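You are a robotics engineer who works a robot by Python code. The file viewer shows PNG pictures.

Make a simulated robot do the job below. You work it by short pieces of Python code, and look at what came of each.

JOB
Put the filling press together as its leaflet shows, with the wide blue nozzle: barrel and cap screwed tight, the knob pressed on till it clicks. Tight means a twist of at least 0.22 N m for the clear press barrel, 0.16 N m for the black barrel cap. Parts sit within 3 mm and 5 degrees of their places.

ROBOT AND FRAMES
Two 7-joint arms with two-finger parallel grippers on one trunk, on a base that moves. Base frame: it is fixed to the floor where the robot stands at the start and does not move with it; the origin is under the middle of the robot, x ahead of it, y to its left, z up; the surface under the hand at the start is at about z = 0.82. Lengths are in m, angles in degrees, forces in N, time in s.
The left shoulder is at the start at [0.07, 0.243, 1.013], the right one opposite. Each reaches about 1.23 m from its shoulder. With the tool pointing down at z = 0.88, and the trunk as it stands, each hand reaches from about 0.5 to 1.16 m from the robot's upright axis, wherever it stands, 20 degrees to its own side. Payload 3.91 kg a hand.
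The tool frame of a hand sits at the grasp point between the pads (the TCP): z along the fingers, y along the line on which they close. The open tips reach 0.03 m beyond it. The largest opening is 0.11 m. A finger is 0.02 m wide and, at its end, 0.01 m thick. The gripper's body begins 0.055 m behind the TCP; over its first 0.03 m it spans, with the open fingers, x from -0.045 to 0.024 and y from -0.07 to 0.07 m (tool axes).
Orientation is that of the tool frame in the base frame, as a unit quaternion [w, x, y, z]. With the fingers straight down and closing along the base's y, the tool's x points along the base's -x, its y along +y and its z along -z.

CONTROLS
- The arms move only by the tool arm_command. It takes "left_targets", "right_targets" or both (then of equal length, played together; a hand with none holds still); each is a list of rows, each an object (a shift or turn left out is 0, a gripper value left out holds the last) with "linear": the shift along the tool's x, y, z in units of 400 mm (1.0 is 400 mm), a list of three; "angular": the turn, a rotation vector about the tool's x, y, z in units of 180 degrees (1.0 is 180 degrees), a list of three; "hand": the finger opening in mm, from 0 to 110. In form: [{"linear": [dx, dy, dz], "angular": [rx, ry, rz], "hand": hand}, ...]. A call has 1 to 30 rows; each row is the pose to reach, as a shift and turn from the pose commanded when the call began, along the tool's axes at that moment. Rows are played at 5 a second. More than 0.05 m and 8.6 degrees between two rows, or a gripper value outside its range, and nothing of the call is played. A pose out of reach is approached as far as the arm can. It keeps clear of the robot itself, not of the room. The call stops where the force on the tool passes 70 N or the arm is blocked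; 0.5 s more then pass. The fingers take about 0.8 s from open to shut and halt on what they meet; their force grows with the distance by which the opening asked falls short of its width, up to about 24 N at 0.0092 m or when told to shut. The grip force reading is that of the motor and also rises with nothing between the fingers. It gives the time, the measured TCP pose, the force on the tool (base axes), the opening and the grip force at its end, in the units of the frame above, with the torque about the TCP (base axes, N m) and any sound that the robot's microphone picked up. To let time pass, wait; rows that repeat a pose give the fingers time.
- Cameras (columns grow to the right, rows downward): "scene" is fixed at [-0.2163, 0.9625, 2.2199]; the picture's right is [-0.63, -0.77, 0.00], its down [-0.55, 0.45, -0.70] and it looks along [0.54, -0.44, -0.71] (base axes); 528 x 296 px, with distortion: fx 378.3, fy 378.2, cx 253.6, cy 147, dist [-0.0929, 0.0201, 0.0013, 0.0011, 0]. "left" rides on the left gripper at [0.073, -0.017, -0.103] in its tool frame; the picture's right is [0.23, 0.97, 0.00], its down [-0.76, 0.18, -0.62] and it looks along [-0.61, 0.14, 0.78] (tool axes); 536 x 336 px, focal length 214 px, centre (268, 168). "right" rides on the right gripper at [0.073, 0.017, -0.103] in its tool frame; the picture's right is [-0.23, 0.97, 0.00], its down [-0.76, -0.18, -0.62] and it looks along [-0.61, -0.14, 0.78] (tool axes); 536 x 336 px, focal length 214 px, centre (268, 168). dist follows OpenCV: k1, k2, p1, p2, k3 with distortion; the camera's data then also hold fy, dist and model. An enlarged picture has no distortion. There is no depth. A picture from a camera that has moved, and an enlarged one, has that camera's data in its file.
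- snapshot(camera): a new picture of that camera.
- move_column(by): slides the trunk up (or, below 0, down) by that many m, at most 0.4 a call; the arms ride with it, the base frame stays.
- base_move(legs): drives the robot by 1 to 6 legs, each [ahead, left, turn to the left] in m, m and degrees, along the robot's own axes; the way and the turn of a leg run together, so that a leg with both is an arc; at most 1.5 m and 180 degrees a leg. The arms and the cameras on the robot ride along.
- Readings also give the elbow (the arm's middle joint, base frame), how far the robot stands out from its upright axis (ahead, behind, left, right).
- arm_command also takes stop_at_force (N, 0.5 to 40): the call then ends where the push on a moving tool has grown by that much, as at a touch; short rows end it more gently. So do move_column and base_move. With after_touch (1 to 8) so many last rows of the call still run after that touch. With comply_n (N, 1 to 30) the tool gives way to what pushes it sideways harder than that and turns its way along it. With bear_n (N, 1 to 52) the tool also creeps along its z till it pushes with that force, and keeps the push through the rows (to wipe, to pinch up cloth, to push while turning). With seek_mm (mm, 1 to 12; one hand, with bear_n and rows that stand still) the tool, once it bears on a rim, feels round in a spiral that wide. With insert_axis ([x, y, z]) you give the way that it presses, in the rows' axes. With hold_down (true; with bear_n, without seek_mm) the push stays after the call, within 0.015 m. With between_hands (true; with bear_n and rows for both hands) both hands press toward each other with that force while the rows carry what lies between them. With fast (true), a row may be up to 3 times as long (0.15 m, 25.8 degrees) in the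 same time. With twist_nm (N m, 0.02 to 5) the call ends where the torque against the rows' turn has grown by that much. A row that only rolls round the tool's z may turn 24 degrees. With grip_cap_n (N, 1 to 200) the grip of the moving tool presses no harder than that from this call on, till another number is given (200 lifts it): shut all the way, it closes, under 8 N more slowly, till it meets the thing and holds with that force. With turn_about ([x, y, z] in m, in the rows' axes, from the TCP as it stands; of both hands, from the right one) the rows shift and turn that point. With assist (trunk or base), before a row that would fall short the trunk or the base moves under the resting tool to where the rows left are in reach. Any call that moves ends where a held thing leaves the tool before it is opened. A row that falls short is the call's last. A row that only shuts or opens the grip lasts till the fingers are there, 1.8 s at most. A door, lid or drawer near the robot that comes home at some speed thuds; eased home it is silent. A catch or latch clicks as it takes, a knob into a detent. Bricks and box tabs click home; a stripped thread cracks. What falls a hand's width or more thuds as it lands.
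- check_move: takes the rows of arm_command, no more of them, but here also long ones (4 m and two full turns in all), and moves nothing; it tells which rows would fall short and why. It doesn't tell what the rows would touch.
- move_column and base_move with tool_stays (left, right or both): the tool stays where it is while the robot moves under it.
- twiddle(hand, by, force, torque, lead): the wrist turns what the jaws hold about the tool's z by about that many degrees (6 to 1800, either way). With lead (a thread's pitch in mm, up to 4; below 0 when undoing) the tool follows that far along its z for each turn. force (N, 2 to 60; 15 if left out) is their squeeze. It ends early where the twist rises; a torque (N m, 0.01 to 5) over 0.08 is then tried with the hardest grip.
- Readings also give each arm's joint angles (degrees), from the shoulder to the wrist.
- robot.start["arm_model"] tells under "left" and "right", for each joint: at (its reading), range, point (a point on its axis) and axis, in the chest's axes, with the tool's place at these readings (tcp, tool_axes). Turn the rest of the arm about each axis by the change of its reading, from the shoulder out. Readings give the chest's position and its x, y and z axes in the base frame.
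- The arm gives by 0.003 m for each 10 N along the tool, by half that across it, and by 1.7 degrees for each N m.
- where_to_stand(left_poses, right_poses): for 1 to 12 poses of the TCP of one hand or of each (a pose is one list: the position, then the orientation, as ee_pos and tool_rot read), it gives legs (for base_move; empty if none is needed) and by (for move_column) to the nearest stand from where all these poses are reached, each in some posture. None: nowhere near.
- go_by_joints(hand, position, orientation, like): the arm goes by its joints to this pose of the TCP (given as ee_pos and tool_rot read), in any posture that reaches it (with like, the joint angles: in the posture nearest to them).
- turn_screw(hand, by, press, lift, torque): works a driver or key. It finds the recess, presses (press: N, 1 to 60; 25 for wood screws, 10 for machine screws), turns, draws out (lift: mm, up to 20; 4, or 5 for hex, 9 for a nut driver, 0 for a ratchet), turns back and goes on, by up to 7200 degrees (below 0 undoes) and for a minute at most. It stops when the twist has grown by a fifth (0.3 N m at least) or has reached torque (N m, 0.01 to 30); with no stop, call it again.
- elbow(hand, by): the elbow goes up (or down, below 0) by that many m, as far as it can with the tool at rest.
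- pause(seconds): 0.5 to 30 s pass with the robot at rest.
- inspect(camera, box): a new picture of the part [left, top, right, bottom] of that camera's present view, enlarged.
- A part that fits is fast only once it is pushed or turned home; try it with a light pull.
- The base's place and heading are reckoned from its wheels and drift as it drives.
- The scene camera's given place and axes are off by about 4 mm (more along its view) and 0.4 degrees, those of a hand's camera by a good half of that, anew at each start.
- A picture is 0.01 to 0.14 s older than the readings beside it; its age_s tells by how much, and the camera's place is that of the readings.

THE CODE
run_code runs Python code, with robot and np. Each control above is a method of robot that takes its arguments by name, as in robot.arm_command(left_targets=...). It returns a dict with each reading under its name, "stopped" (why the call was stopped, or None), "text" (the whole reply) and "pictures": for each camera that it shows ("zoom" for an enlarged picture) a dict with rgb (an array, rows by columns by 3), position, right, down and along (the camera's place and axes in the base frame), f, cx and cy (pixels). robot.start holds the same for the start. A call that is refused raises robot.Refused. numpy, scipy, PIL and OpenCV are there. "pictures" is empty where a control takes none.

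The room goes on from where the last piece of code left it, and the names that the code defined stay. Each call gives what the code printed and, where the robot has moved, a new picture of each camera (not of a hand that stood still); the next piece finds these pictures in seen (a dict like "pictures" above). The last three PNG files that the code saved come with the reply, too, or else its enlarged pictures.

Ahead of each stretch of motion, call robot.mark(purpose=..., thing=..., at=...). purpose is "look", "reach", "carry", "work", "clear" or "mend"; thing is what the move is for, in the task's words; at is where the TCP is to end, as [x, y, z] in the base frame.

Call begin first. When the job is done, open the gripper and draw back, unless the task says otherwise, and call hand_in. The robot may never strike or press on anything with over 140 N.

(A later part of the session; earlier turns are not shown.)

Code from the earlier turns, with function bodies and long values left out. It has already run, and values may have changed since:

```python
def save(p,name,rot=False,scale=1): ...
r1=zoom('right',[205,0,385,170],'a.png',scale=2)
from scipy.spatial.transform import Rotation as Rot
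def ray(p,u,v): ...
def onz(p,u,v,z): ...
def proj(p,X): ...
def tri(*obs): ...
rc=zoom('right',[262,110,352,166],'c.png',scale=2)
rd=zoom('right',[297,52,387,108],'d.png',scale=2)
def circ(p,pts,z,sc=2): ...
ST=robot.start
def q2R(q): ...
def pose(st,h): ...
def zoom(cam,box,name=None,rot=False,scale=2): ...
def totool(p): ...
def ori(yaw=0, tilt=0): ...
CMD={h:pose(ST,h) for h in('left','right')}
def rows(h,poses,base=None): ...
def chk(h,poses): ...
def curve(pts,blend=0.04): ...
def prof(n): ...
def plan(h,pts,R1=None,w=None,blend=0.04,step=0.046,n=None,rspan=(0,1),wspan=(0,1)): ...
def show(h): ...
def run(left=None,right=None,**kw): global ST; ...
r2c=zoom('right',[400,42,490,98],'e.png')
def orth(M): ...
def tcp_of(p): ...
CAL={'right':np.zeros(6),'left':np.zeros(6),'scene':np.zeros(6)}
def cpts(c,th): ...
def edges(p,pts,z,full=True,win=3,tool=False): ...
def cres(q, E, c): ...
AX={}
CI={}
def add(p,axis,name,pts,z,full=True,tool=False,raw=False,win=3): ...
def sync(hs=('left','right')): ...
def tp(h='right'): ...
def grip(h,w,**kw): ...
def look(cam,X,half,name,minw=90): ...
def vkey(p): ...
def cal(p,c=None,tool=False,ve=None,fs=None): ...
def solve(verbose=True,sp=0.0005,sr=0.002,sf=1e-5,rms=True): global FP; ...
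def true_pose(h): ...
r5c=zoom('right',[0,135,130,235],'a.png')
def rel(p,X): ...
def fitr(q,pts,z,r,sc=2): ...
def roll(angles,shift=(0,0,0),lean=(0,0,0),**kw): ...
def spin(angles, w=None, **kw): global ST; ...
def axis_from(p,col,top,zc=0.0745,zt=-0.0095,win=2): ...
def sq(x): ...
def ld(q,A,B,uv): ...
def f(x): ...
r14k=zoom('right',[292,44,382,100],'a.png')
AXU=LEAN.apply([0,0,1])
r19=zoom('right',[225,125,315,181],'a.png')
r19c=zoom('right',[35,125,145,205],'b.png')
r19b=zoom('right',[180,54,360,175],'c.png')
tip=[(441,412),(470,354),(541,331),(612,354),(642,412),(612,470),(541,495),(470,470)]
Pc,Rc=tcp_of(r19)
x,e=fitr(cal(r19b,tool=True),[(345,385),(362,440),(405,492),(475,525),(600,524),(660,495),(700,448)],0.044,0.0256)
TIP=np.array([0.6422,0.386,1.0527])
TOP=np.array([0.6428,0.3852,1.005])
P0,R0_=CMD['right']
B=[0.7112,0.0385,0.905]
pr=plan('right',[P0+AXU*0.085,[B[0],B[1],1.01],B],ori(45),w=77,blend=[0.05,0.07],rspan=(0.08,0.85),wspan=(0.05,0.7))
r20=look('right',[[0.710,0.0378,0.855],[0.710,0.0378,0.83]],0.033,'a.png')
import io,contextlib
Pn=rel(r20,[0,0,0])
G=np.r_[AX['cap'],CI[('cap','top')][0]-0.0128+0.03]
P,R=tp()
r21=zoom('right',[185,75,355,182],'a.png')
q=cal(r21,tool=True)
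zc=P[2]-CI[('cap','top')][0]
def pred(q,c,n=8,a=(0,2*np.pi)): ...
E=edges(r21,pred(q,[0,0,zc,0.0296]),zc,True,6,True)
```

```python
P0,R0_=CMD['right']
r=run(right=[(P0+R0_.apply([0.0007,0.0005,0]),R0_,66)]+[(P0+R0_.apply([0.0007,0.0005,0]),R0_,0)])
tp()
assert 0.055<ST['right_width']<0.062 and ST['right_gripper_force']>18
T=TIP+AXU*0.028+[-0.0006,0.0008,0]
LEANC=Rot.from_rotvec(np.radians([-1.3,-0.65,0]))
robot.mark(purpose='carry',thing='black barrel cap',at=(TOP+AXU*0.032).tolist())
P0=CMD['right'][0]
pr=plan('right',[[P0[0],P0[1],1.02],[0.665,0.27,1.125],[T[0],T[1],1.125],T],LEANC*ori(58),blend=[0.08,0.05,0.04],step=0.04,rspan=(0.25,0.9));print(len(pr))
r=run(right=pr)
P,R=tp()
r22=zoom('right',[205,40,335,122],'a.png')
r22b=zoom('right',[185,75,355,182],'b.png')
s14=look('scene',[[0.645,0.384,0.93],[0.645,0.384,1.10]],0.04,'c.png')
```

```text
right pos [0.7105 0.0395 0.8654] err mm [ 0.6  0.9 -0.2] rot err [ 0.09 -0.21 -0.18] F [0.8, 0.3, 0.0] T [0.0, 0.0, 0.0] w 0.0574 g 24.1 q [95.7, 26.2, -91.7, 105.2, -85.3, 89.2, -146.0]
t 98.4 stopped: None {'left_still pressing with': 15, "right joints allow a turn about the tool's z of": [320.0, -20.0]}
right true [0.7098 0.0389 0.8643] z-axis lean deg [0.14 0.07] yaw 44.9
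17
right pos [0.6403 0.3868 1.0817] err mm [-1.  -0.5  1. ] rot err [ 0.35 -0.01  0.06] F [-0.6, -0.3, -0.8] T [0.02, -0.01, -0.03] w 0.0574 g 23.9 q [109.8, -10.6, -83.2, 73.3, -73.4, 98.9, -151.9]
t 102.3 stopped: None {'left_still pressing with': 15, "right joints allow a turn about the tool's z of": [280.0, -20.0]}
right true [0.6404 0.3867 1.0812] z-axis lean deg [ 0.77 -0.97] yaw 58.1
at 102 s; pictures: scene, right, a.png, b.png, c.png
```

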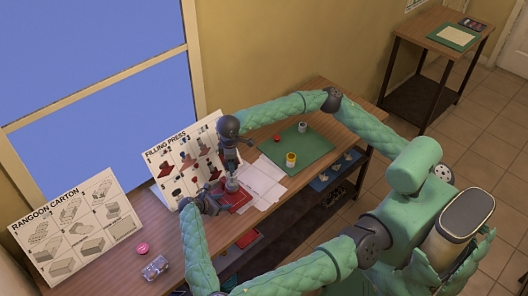

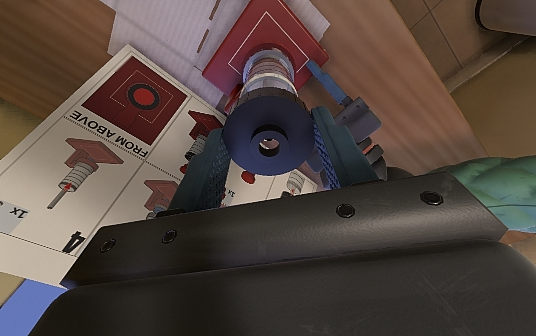

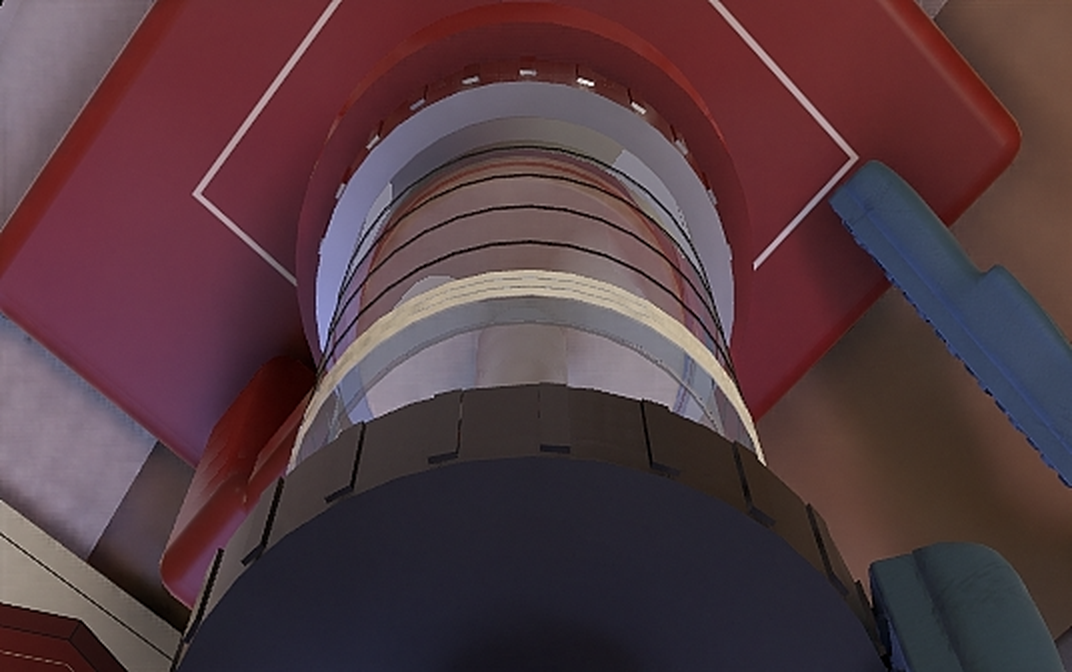

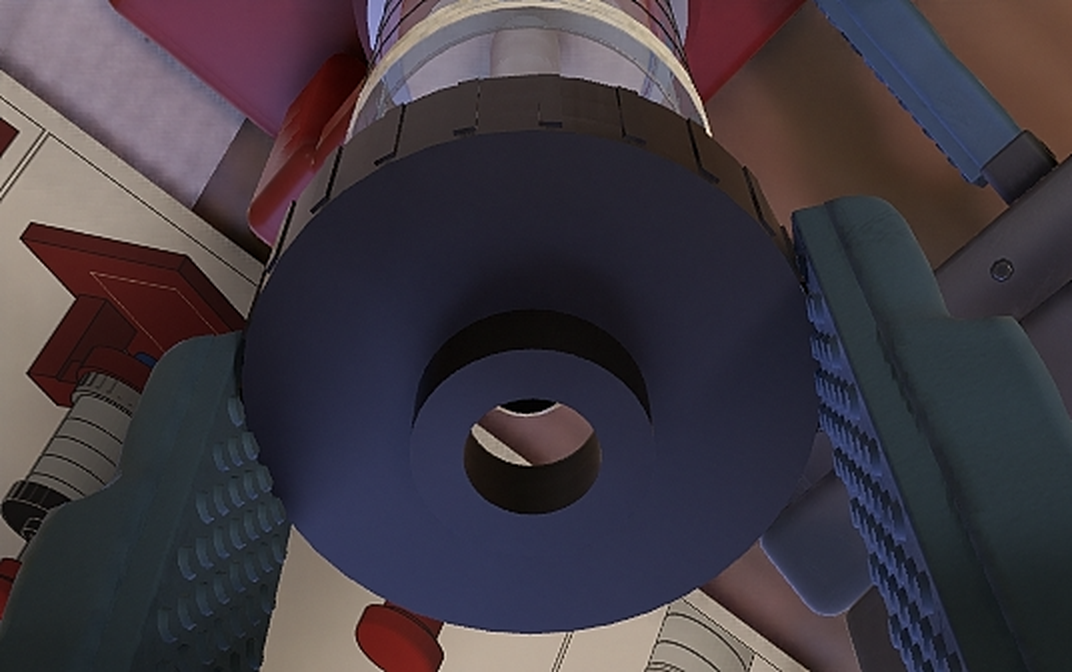

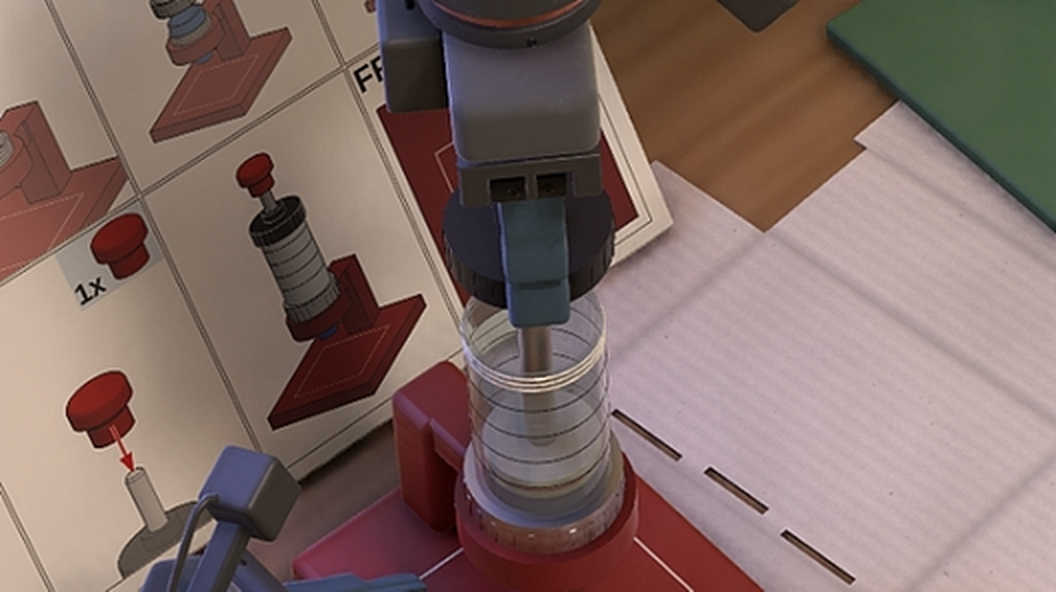

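```python
Pc,Rc=tcp_of(r22);zt=(P-TOP)@AXU;ztip=(P-TIP)@AXU;print(zt,ztip,Pc)
q=cal(r22b,tool=True)
E=edges(r22b,[(464,457),(484,416),(533,399),(582,416),(602,457),(582,498),(533,515),(484,498)],0.0093,True,2,True);print('hole',fitr(q,E,0.0093,0.0067,1),circ(q,E,0.0093,1))
E=edges(r22b,[(270,270),(370,168),(533,129),(700,175),(795,270)],0.0174,False,2,True);E2=edges(r22b,[(300,535),(400,605),(533,633),(670,605),(755,545)],0.0174,False,2,True);print('cap top',fitr(q,np.vstack([E,E2]),0.0174,0.0296,1))
print('tip far edge',circ(q,[(502,407),(515,412),(530,414),(545,411),(558,403)],ztip),onz(q,529/2,414/2,ztip))
q=cal(r22,tool=True)
print('low thread',circ(q,[(305,420),(360,335),(440,284),(525,269),(610,284),(690,335),(746,420)],zt+0.009))
print('collar',circ(q,[(318,320),(320,240),(370,148),(440,98),(523,81),(606,98),(676,148),(728,240),(733,320)],zt+0.0841))
print('predicted',Rc.T@(TIP-Pc),Rc.T@(TOP-Pc))
q=cal(s14);print('scene: cap edge mid',(444+613)/2,'tip',527)
r22c=zoom('right',[225,115,315,171],'a.png')
```

```text
0.07619281768289865 0.02848244317513754 [0.6404 0.3865 1.0806]
hole (array([-0.    ,  0.0003,  0.0088]), 0.31) [-0.0003  0.0002  0.0093  0.0067]
cap top (array([-0.0002,  0.0001,  0.0173]), 0.75)
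tip far edge [-0.002  -0.0007  0.0285  0.0048] [-0.0067 -0.0016  0.0285]
low thread [-0.0017 -0.0007  0.0852  0.0256]
collar [-0.002  -0.0009  0.1603  0.0299]
predicted [-0.0007 -0.0012  0.0279] [-0.0007 -0.001   0.0757]
scene: cap edge mid 528.5 tip 527
at 102 s; pictures: a.png
```

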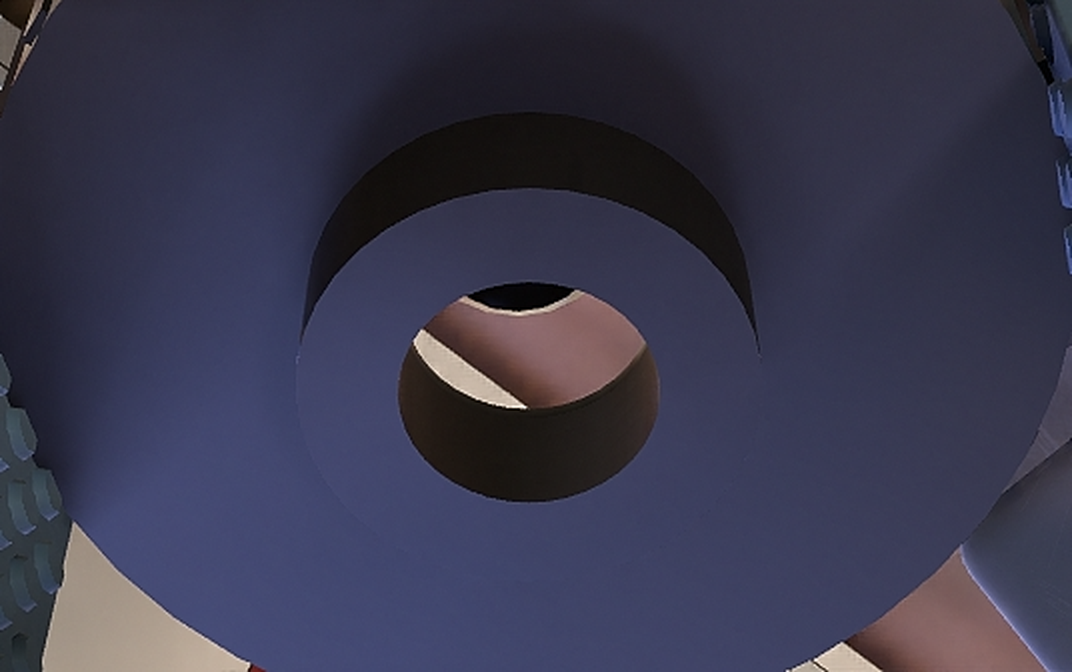

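```python
P0,R1=CMD['right'];offz=P[2]-P0[2];d=R1.apply([-0.0011,-0.0010,0])
robot.mark(purpose='carry',thing='black barrel cap',at=(TOP+AXU*0.032).tolist())
zs=np.r_[0.002,0.004,0.007,0.010,np.arange(0.015,0.041,0.005),0.042,0.044,0.046,0.048]
r=run(right=[(P0+d-AXU*z,R1,None) for z in zs],stop_at_force=4)
P,R=tp()
if r['stopped']: CMD['right']=(P0+d-AXU*(P0[2]+offz-P[2]),R1)
r23=zoom('right',[170,75,370,200],'a.png')
s15=look('scene',[[0.645,0.384,0.93],[0.645,0.384,1.10]],0.04,'b.png')
```

```text
right pos [0.6432 0.3859 1.037 ] err mm [-0.  -1.   4.3] rot err [ 0.2   0.04 -0.  ] F [-2.3, -1.0, -1.3] T [-0.05, 0.07, 0.02] w 0.0574 g 24.2 q [107.2, -10.3, -85.0, 75.2, -75.1, 96.8, -150.9]
t 105.4 stopped: stopped in row 13 (right hand): the force on the tool changed by as much as was asked; the commanded pose now lies on the row's line, as far along as the tool got {'left_still pressing with': 15, "right joints allow a turn about the tool's z of": [300.0, -20.0], 'stopped in row 13 (right hand)': "the force on the tool changed by as much as was asked; the commanded pose now lies on the row's line, as far along as the tool got"}
right true [0.643  0.3863 1.0369] z-axis lean deg [ 0.62 -1.08] yaw 58.0
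at 105 s; pictures: scene, right, a.png, b.png
```

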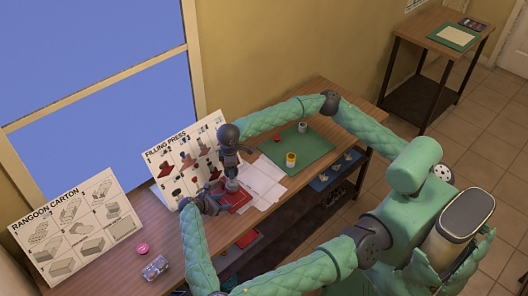

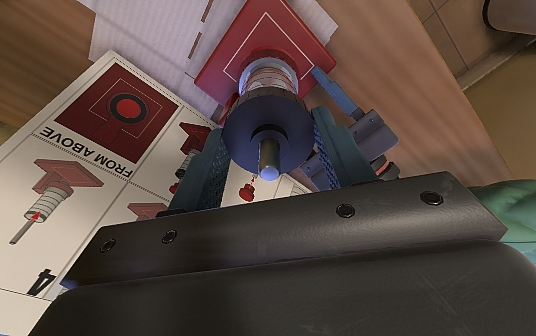

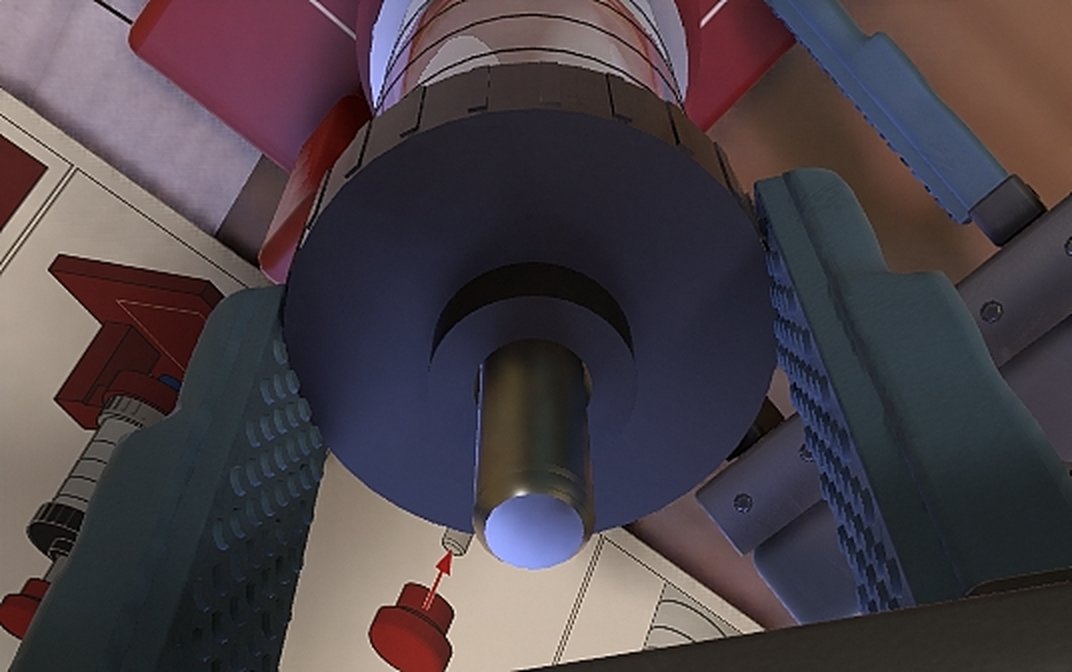

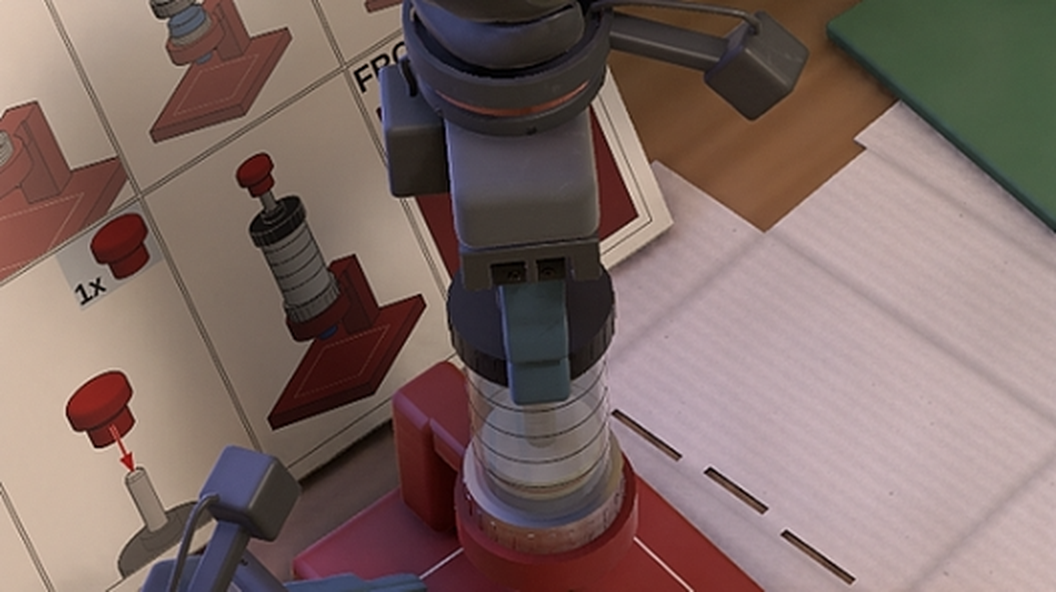

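```python
robot.mark(purpose='work',thing='black barrel cap',at=[0.6428,0.386,1.028])
TOT=0
r=spin(np.r_[8,np.arange(24,281,16),292],bear_n=4,twist_nm=0.22);P,R=tp();TOT+=292
s16=look('scene',[[0.645,0.384,0.93],[0.645,0.384,1.10]],0.04,'b.png')
r24=zoom('right',[170,75,370,200],'a.png')
```

```text
right pos [0.6434 0.3858 1.0357] err mm [ 0.2 -1.1 -0.7] rot err [ 0.48  0.04 -0.1 ] F [-2.7, 1.0, 5.0] T [0.16, -0.06, 0.05] w 0.0574 g 23.9 q [130.3, -13.7, -112.9, 75.3, -42.9, 74.9, 128.2]
t 109.6 stopped: None {'left_still pressing with': 15, "right joints allow a turn about the tool's z of": [40.0, -310.0]}
right true [0.6431 0.3859 1.0353] z-axis lean deg [ 0.65 -0.82] yaw 125.9
at 110 s; pictures: scene, right, b.png, a.png
```

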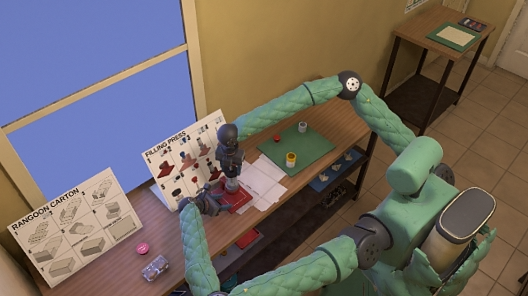

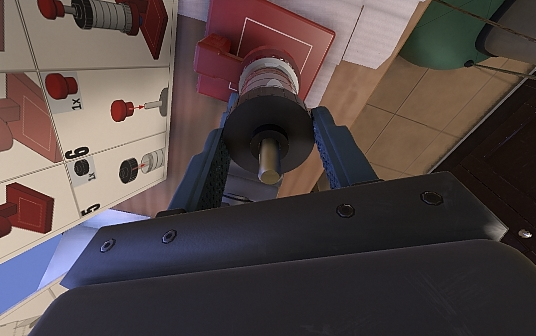

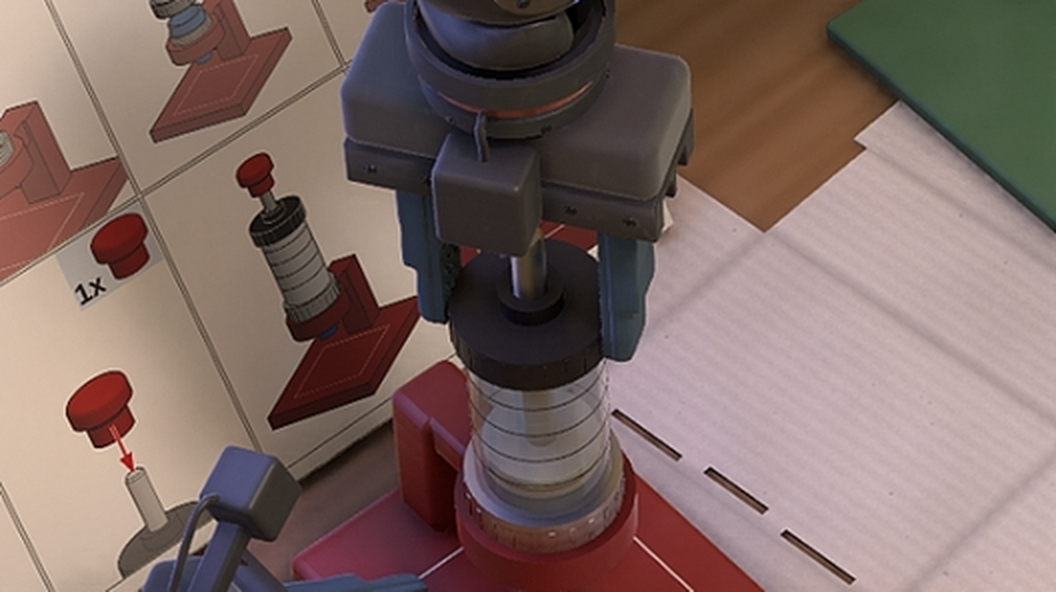

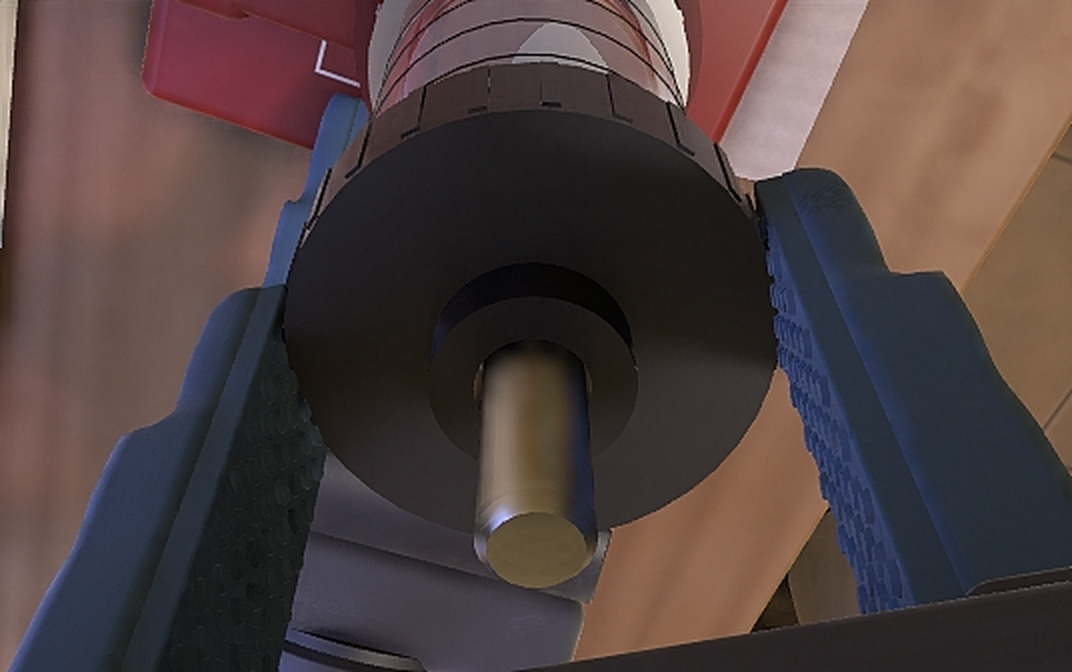

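```python
robot.mark(purpose='work',thing='black barrel cap',at=[0.6428,0.386,1.028])
r=spin([10,24,36],bear_n=4,twist_nm=0.2);TOT+=36
if not r['stopped']:
    P0,R0_=CMD['right'];P1=P0+[-0.0003,0,0.0005]
    run(right=[(P1,R0_,72),(P1,R0_,72)])
    if ST['right_width']<0.068: grip('right',72)
    r=spin(-np.r_[12,np.arange(35.8,322,23.8),328]);tp()
    grip('right',0)
    r=spin(np.r_[8,np.arange(22,317,14),326],bear_n=4,twist_nm=0.22);P,R=tp();TOT+=326
s17=look('scene',[[0.645,0.384,0.93],[0.645,0.384,1.10]],0.04,'b.png')
r25=zoom('right',[170,75,370,200],'a.png')
```

```text
right pos [0.6433 0.3861 1.0355] err mm [ 0.1 -0.8 -0.9] rot err [0.25 0.08 0.  ] F [-4.0, 0.1, 2.9] T [0.1, 0.01, 0.03] w 0.0574 g 23.5 q [134.9, -16.0, -118.6, 75.2, -35.0, 71.7, 159.7]
t 110.7 stopped: None {'left_still pressing with': 15, "right joints allow a turn about the tool's z of": [0.0, -350.0]}
right pos [0.6445 0.3856 1.0335] err mm [ 1.6 -1.3 -3.4] rot err [ 0.33  0.16 -0.  ] F [-0.1, -0.8, -0.2] T [-0.02, 0.05, -0.02] w 0.0724 g 0.0 q [135.0, -16.0, -118.6, 75.4, -35.1, 71.6, 159.8]
t 112.3 stopped: None {'left_still pressing with': 15, "right joints allow a turn about the tool's z of": [0.0, -350.0]}
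right pos [0.6433 0.3866 1.0328] err mm [ 0.4 -0.3 -4.1] rot err [ 0.25 -0.06 -0.1 ] F [0.2, 0.6, 0.1] T [-0.05, -0.02, -0.02] w 0.0724 g 0.2 q [105.2, -10.3, -83.1, 75.5, -77.6, 98.2, -150.5]
t 115.7 stopped: None {'left_still pressing with': 15, "right joints allow a turn about the tool's z of": [340.0, -20.0]}
right true [0.6433 0.3861 1.0331] z-axis lean deg [ 0.69 -0.96] yaw 57.9
right pos [0.6438 0.3861 1.0331] err mm [ 0.9 -0.8 -3.8] rot err [ 0.15 -0.12 -0.1 ] F [-2.8, -0.4, 1.4] T [0.02, -0.04, -0.02] w 0.0583 g 25.1 q [105.3, -10.4, -83.1, 75.4, -77.6, 98.4, -150.5]
t 116.7 stopped: None {'left_mean force': [-0.19, 0.32, 14.98], 'left_still pressing with': 15, 'right_mean force': [-1.52, 0.42, 0.27], "right joints allow a turn about the tool's z of": [340.0, -20.0]}
right pos [0.642  0.3852 1.0308] err mm [-0.9 -1.7 -6.1] rot err [ 0.42 -0.1  -0.38] F [-1.1, 0.0, 3.5] T [0.03, -0.02, 0.02] w 0.0583 g 23.6 q [130.4, -13.9, -113.3, 75.5, -42.8, 74.5, 162.4]
t 122.0 stopped: None {'left_still pressing with': 15, "right joints allow a turn about the tool's z of": [10.0, -340.0]}
right true [0.6421 0.3855 1.0309] z-axis lean deg [ 0.73 -0.9 ] yaw 91.6
at 122 s; pictures: scene, right, b.png, a.png
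```

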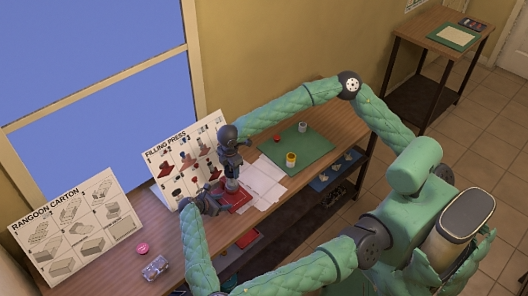

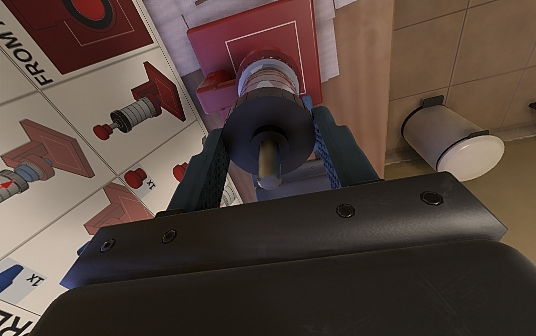

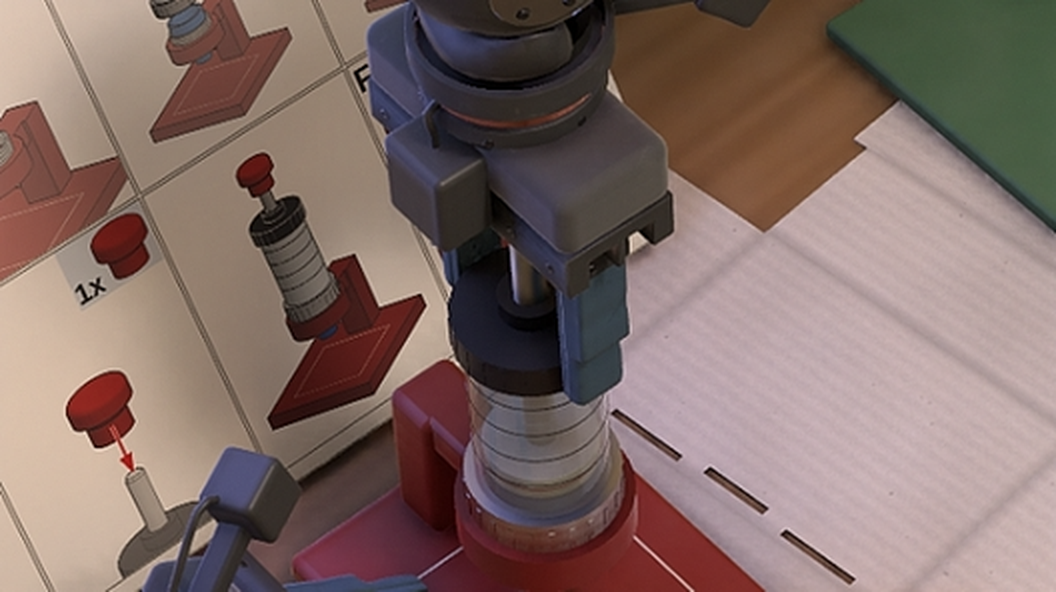

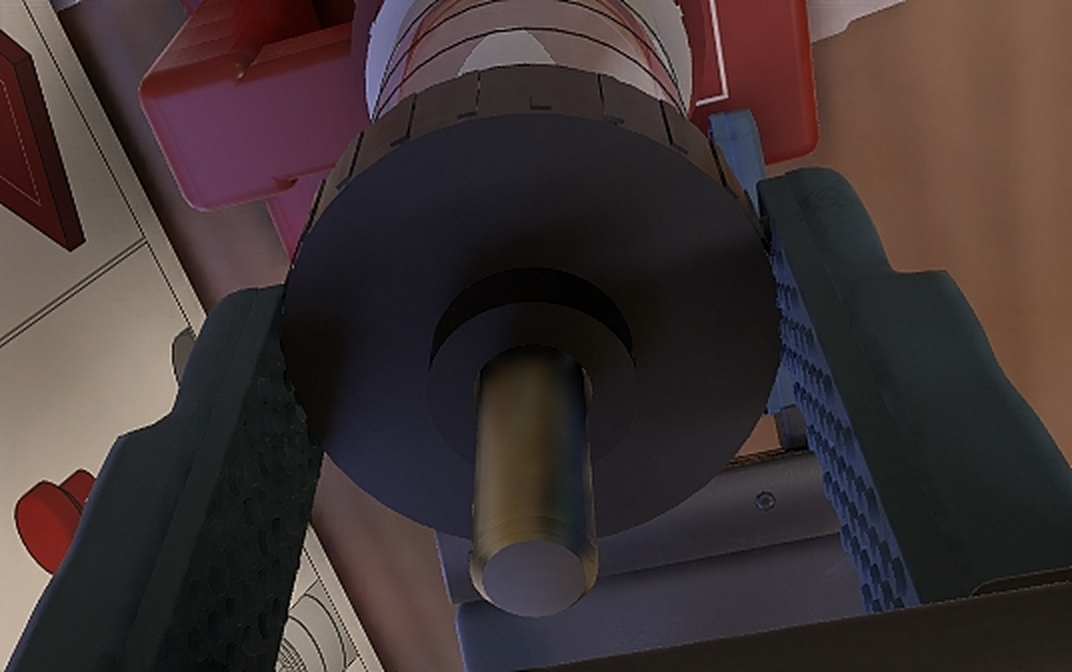

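```python
q=cal(r22c,tool=True)
for z in(0.019,0.020,0.021,0.022): print(z,circ(q,[(413,343),(440,380),(485,403),(530,409),(575,402),(620,378),(645,345)],z))
robot.mark(purpose='work',thing='black barrel cap',at=[0.6428,0.386,1.028])
P0,R0_=CMD['right'];P1=P0+[-0.0003,0,0.0003]
run(right=[(P1,R0_,72),(P1,R0_,72)])
if ST['right_width']<0.068: grip('right',72)
r=spin(-np.r_[12,np.arange(35.8,322,23.8),332]);tp()
grip('right',0)
r=spin(np.r_[6,np.arange(15,268,9)],bear_n=4,twist_nm=0.2);P,R=tp();TOT+=267
if not r['stopped']:
    r=spin(np.arange(7,71,7),bear_n=4,twist_nm=max(0.05,0.21-max(0,ST['right_wrist_torque'][2])));P,R=tp();TOT+=70
print(r['text'])
s18=look('scene',[[0.645,0.384,0.93],[0.645,0.384,1.10]],0.04,'b.png')
r26=zoom('right',[170,75,370,200],'a.png')
```

```text
0.019 [-0.0006  0.0002  0.019   0.007 ]
0.02 [-0.0012  0.      0.02    0.007 ]
0.021 [-0.0018 -0.0001  0.021   0.0071]
0.022 [-0.0024 -0.0002  0.022   0.0071]
right pos [0.6438 0.3855 1.0299] err mm [ 1.2 -1.4 -7.3] rot err [ 0.34 -0.02 -0.22] F [0.3, -0.1, 0.8] T [0.01, -0.01, 0.0] w 0.072 g 0.0 q [130.4, -13.9, -113.3, 75.8, -42.8, 74.3, 162.4]
t 123.7 stopped: None {'left_still pressing with': 15, "right joints allow a turn about the tool's z of": [10.0, -340.0]}
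right pos [0.6435 0.3861 1.0293] err mm [ 0.9 -0.8 -7.9] rot err [ 0.26 -0.27  0.02] F [0.1, 0.4, 0.4] T [0.0, 0.0, -0.03] w 0.072 g 0.0 q [103.3, -10.5, -81.1, 75.8, -80.1, 100.0, -156.1]
t 127.0 stopped: None {'left_still pressing with': 15, "right joints allow a turn about the tool's z of": [340.0, -10.0]}
right true [0.6427 0.3862 1.0291] z-axis lean deg [ 0.89 -1.06] yaw 64.0
right pos [0.6434 0.3858 1.0289] err mm [ 0.8 -1.1 -8.3] rot err [ 0.19 -0.18  0.01] F [-0.4, -0.9, 0.2] T [0.03, -0.03, -0.02] w 0.0578 g 24.1 q [103.3, -10.6, -81.2, 75.7, -80.0, 100.1, -156.1]
t 128.0 stopped: None {'left_mean force': [-0.32, 0.36, 15.08], 'left_still pressing with': 15, 'right_mean force': [-1.11, -0.76, 0.05], "right joints allow a turn about the tool's z of": [340.0, -10.0]}
right pos [0.6434 0.3853 1.0277] err mm [ 0.8 -1.6 -9.5] rot err [ 0.44 -0.12 -0.31] F [0.2, 1.2, 5.1] T [0.18, 0.03, -0.01] w 0.0578 g 23.8 q [119.0, -10.6, -99.9, 75.9, -59.7, 83.8, 105.5]
t 134.5 stopped: None {'left_still pressing with': 15, "right joints allow a turn about the tool's z of": [70.0, -280.0]}
right true [0.6438 0.3858 1.0276] z-axis lean deg [ 0.78 -0.85] yaw 156.7
right pos [0.6436 0.386  1.027 ] err mm [  1.   -0.9 -10.2] rot err [ 0.39 -0.06 -0.32] F [-3.6, -0.5, 3.5] T [0.05, -0.01, 0.01] w 0.0578 g 23.9 q [126.6, -12.6, -109.1, 75.8, -48.7, 77.0, 170.4]
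t 137.0 stopped: None {'left_still pressing with': 15, "right joints allow a turn about the tool's z of": [0.0, -350.0]}
right true [0.6435 0.3859 1.0262] z-axis lean deg [ 0.77 -0.94] yaw 86.7
time_s: 137.0
left_ee_pos: [0.6366, 0.4536, 0.8621]
left_tool_rot: [0.32, 0.637, -0.61, 0.345]
left_ft_force: [-0.2, 1.0, 13.9]
left_still pressing with: 15
left_wrist_torque: [-0.26, -0.01, -0.03]
left_width: 0.06
left_gripper_force: 0.0
left_joint angles: [-33.4, 101.3, 22.2, 109.6, 153.6, -59.2, 92.2]
left_elbow: [0.1655, 0.7691, 1.0954]
right_ee_pos: [0.6436, 0.386, 1.027]
right_tool_rot: [-0.001, -0.686, 0.727, -0.01]
right_ft_force: [-3.6, -0.5, 3.5]
right_wrist_torque: [0.05, -0.01, 0.01]
right_width: 0.0578
right_gripper_force: 23.9
right_joint angles: [126.6, -12.6, -109.1, 75.8, -48.7, 77.0, 170.4]
right_elbow: [0.4946, -0.0896, 1.3135]
right joints allow a turn about the tool's z of: [0.0, -350.0]
trunk travel left (down, up): [-0.459, 0.481]
robot x, y, heading: [-0.0018, 0.0005, 0.2]
stands out: [0.7, 0.27, 0.863, 0.318]
chest position: [0.0055, 0.0055, 1.012]
chest axes: [[1.0, 0.0, -0.0061], [0.0, 1.0, -0.0057], [0.0061, 0.0057, 1.0]]
at 137 s; pictures: scene, right, b.png, a.png
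```

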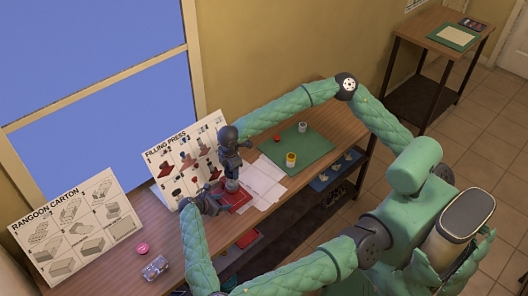

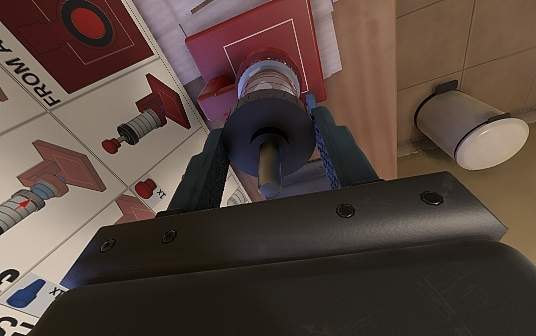

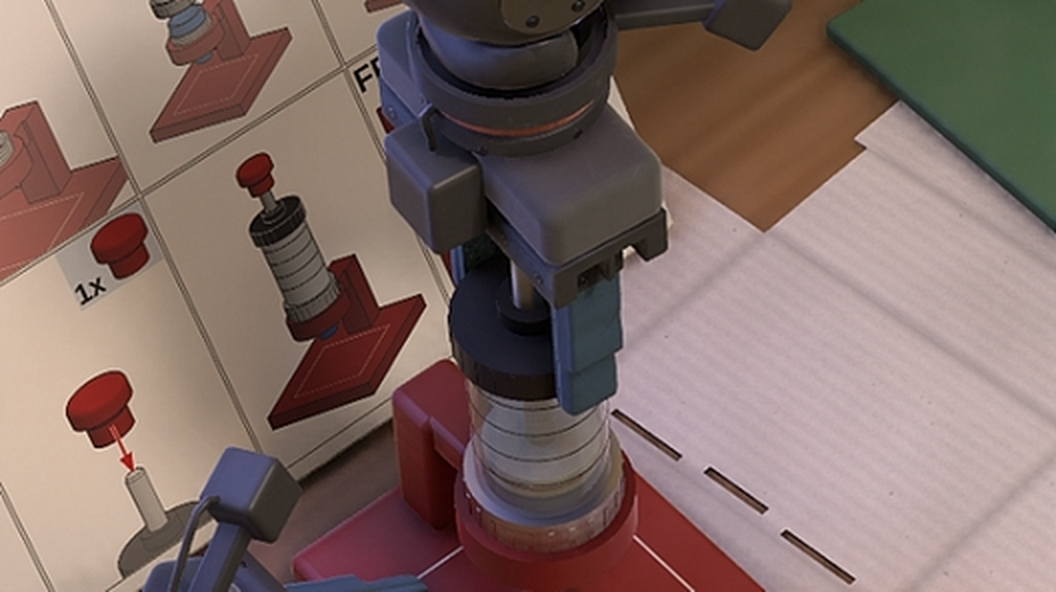

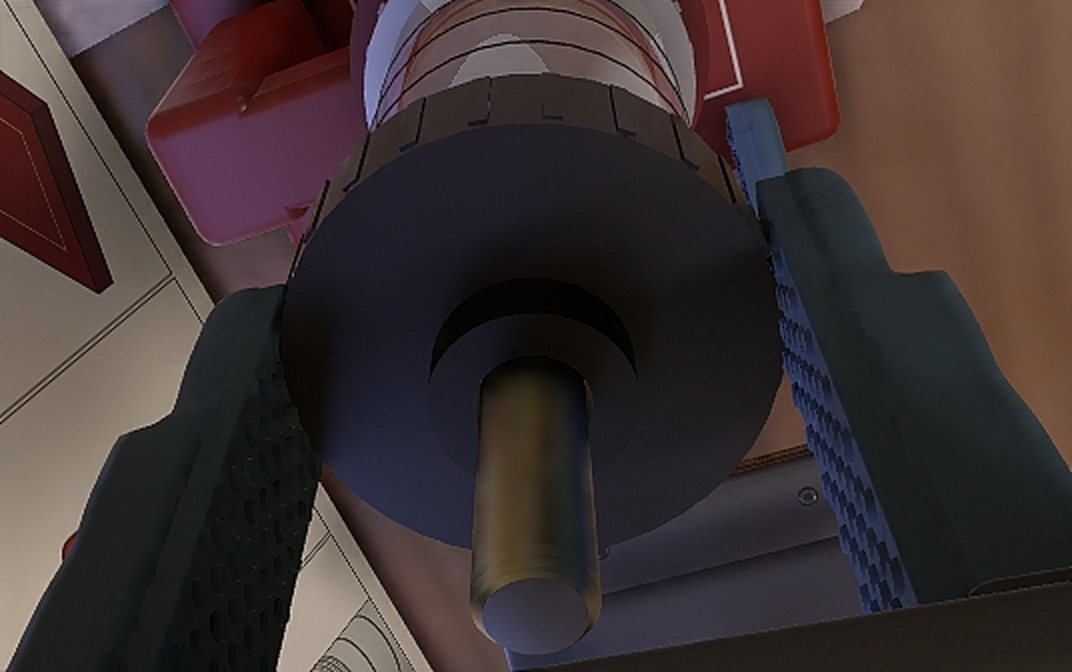

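```python
def captop(p,z0):
    q=cal(p,tool=True);c=np.array([0,0,z0,0.0296])
    for win in(7,2):
        E=np.vstack([edges(p,pred(q,c,5,a),c[2],False,win,True) for a in((-0.5,1.3),(2.2,3.2),(3.8,4.7))]);x,e=fitr(q,E,c[2],0.0296,1);c=np.r_[x,0.0296]
    Pc,Rc=tcp_of(p);Pc=(Pc+np.array(p['st']['right_ee_pos']))/2;print('cap tool',x,e,'base',Pc+Rc@x);return Pc+Rc@x
for p,z in((r23,0.0173),(r24,0.0173),(r25,0.016),(r26,0.015)): captop(p,z)
robot.mark(purpose='work',thing='black barrel cap',at=[0.6428,0.386,1.025])
P0,R0_=CMD['right'];P1=P0+[-0.0002,0,0.001]
run(right=[(P1,R0_,72),(P1,R0_,72)])
if ST['right_width']<0.068: grip('right',72)
r=spin(-np.r_[12,np.arange(35.8,322,23.8),332]);tp()
grip('right',0)
r=spin(np.r_[5,np.arange(12,209,7)],bear_n=4,twist_nm=0.2);P,R=tp()
print(r['text'])
s19=look('scene',[[0.645,0.384,0.93],[0.645,0.384,1.10]],0.04,'b.png')
r27=zoom('right',[170,75,370,200],'a.png');captop(r27,0.015)
```

```text
cap tool [0.0001 0.0003 0.0171] 0.74 base [0.643  0.3861 1.0197]
cap tool [-0.0001  0.0001  0.0175] 0.5 base [0.6432 0.3857 1.0178]
cap tool [0.0001 0.0002 0.0159] 0.64 base [0.6421 0.3851 1.015 ]
cap tool [-0.0004  0.0002  0.0144] 0.56 base [0.6435 0.386  1.0117]
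right pos [0.6438 0.3866 1.0251] err mm [  1.4  -0.3 -13.1] rot err [ 0.31 -0.14 -0.4 ] F [-1.2, 0.6, -1.1] T [-0.02, 0.01, 0.01] w 0.0715 g 0.1 q [126.7, -12.5, -109.1, 76.0, -48.6, 77.0, 170.6]
t 137.6 stopped: None {'left_still pressing with': 15, "right joints allow a turn about the tool's z of": [0.0, -350.0]}
right pos [0.6445 0.3855 1.026 ] err mm [  2.1  -1.4 -12.2] rot err [ 0.16 -0.13 -0.02] F [-0.8, 0.0, 1.4] T [-0.03, 0.0, -0.02] w 0.0715 g 0.0 q [102.3, -10.6, -80.3, 75.9, -81.3, 100.7, -150.8]
t 141.0 stopped: None {'left_still pressing with': 15, "right joints allow a turn about the tool's z of": [340.0, -20.0]}
right true [0.6435 0.3856 1.0254] z-axis lean deg [ 0.84 -1.12] yaw 59.0
right pos [0.6435 0.3866 1.0264] err mm [  1.1  -0.3 -11.8] rot err [ 0.16 -0.13 -0.02] F [2.0, 1.9, 0.5] T [0.05, -0.03, 0.0] w 0.0574 g 24.0 q [102.3, -10.6, -80.3, 75.9, -81.3, 100.7, -150.7]
t 142.0 stopped: None {'left_mean force': [-0.35, 0.04, 15.13], 'left_still pressing with': 15, 'right_mean force': [0.36, 0.94, 0.19], "right joints allow a turn about the tool's z of": [340.0, -20.0]}
right pos [0.6434 0.3858 1.0249] err mm [  1.   -1.1 -13.3] rot err [ -1.5    2.76 130.21] F [-0.1, 0.1, 0.6] T [0.04, -0.01, -0.17] w 0.0575 g 24.0 q [104.9, -10.3, -83.6, 75.8, -77.6, 97.8, -73.5]
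t 145.1 stopped: stopped in row 13 (right hand): the torque grew by the amount asked; the commanded pose is now the measured one {'left_still pressing with': 15, "right joints allow a turn about the tool's z of": [260.0, -90.0], 'stopped in row 13 (right hand)': 'the torque grew by the amount asked; the commanded pose is now the measured one'}
right true [0.643  0.3866 1.0248] z-axis lean deg [ 0.64 -1.17] yaw -18.8
time_s: 145.1
left_ee_pos: [0.637, 0.4537, 0.8622]
left_tool_rot: [0.32, 0.637, -0.61, 0.345]
left_ft_force: [-0.9, 0.5, 15.7]
left_still pressing with: 15
left_wrist_torque: [-0.29, 0.01, 0.0]
left_width: 0.06
left_gripper_force: 0.0
left_joint angles: [-33.2, 101.1, 22.1, 109.7, 153.4, -59.2, 92.3]
left_elbow: [0.1618, 0.7706, 1.0939]
right_ee_pos: [0.6434, 0.3858, 1.0249]
right_tool_rot: [0.008, 0.163, 0.987, -0.009]
right_ft_force: [-0.1, 0.1, 0.6]
right_wrist_torque: [0.04, -0.01, -0.17]
right_width: 0.0575
right_gripper_force: 24.0
right_joint angles: [104.9, -10.3, -83.6, 75.8, -77.6, 97.8, -73.5]
right_elbow: [0.5767, -0.1095, 1.1526]
right joints allow a turn about the tool's z of: [260.0, -90.0]
trunk travel left (down, up): [-0.458, 0.482]
robot x, y, heading: [-0.0018, 0.0005, 0.2]
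stands out: [0.698, 0.27, 0.864, 0.316]
chest position: [0.0069, 0.0061, 1.0125]
chest axes: [[1.0, 0.0, -0.0071], [0.0, 1.0, -0.0058], [0.0071, 0.0058, 1.0]]
stopped in row 13 (right hand): the torque grew by the amount asked; the commanded pose is now the measured one
cap tool [0.0004 0.0002 0.0139] 0.44 base [0.6429 0.3866 1.0109]
at 145 s; pictures: scene, right, b.png, a.png
```

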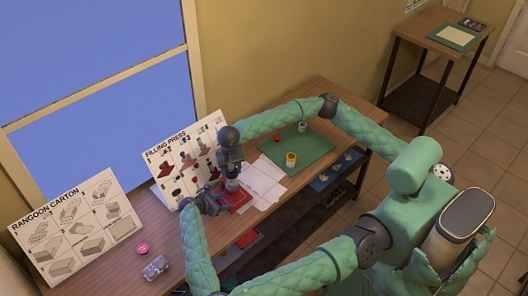

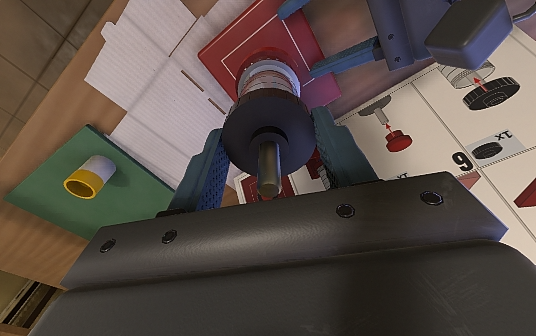

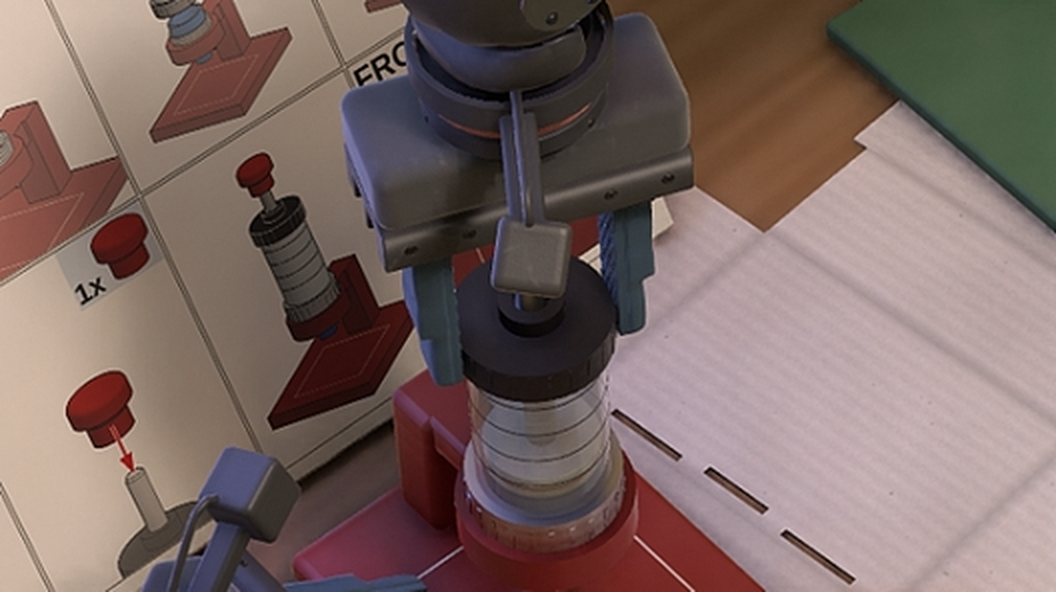

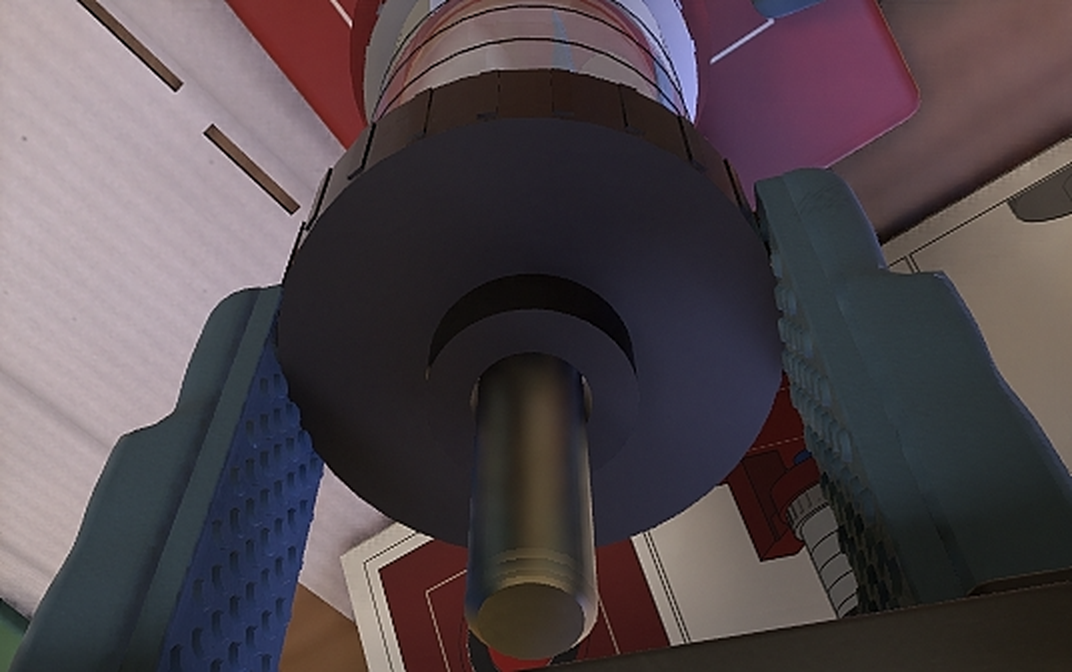

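```python
sync(('right',))
robot.mark(purpose='work',thing='black barrel cap',at=CMD['right'][0].tolist())
l19=zoom('left',[215,0,365,94],'c.png')
r=spin([0.7,1.4,2.0,2.5]);tp();print(r['text'])
l20=zoom('left',[215,0,365,94],'a.png')
r28=zoom('right',[170,75,370,200],'b.png')
```

```text
right pos [0.6433 0.3858 1.025 ] err mm [ 0.3 -0.8  0.2] rot err [-0.11  0.07  0.76] F [-2.3, 0.0, 0.7] T [0.0, 0.02, 0.2] w 0.0575 g 23.6 q [105.0, -10.2, -83.7, 75.8, -77.5, 97.7, -71.9]
t 146.5 stopped: None {'left_still pressing with': 15, "right joints allow a turn about the tool's z of": [260.0, -100.0]}
right true [0.6423 0.3866 1.0253] z-axis lean deg [ 0.6  -1.22] yaw -20.5
time_s: 146.5
left_ee_pos: [0.637, 0.4537, 0.8622]
left_tool_rot: [0.32, 0.637, -0.61, 0.345]
left_ft_force: [0.9, 0.9, 14.9]
left_still pressing with: 15
left_wrist_torque: [-0.28, 0.04, 0.0]
left_width: 0.06
left_gripper_force: 0.0
left_joint angles: [-33.2, 101.1, 22.1, 109.7, 153.4, -59.2, 92.3]
left_elbow: [0.1618, 0.7706, 1.0939]
right_ee_pos: [0.6433, 0.3858, 1.025]
right_tool_rot: [0.007, 0.178, 0.984, -0.01]
right_ft_force: [-2.3, 0.0, 0.7]
right_wrist_torque: [0.0, 0.02, 0.2]
right_width: 0.0575
right_gripper_force: 23.6
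right_joint angles: [105.0, -10.2, -83.7, 75.8, -77.5, 97.7, -71.9]
right_elbow: [0.578, -0.1121, 1.1512]
right joints allow a turn about the tool's z of: [260.0, -100.0]
trunk travel left (down, up): [-0.458, 0.482]
robot x, y, heading: [-0.0018, 0.0005, 0.2]
stands out: [0.698, 0.27, 0.864, 0.316]
chest position: [0.007, 0.0062, 1.0126]
chest axes: [[1.0, -0.0001, -0.0072], [0.0, 1.0, -0.0059], [0.0072, 0.0059, 1.0]]
at 147 s; pictures: scene, c.png, a.png, b.png
```

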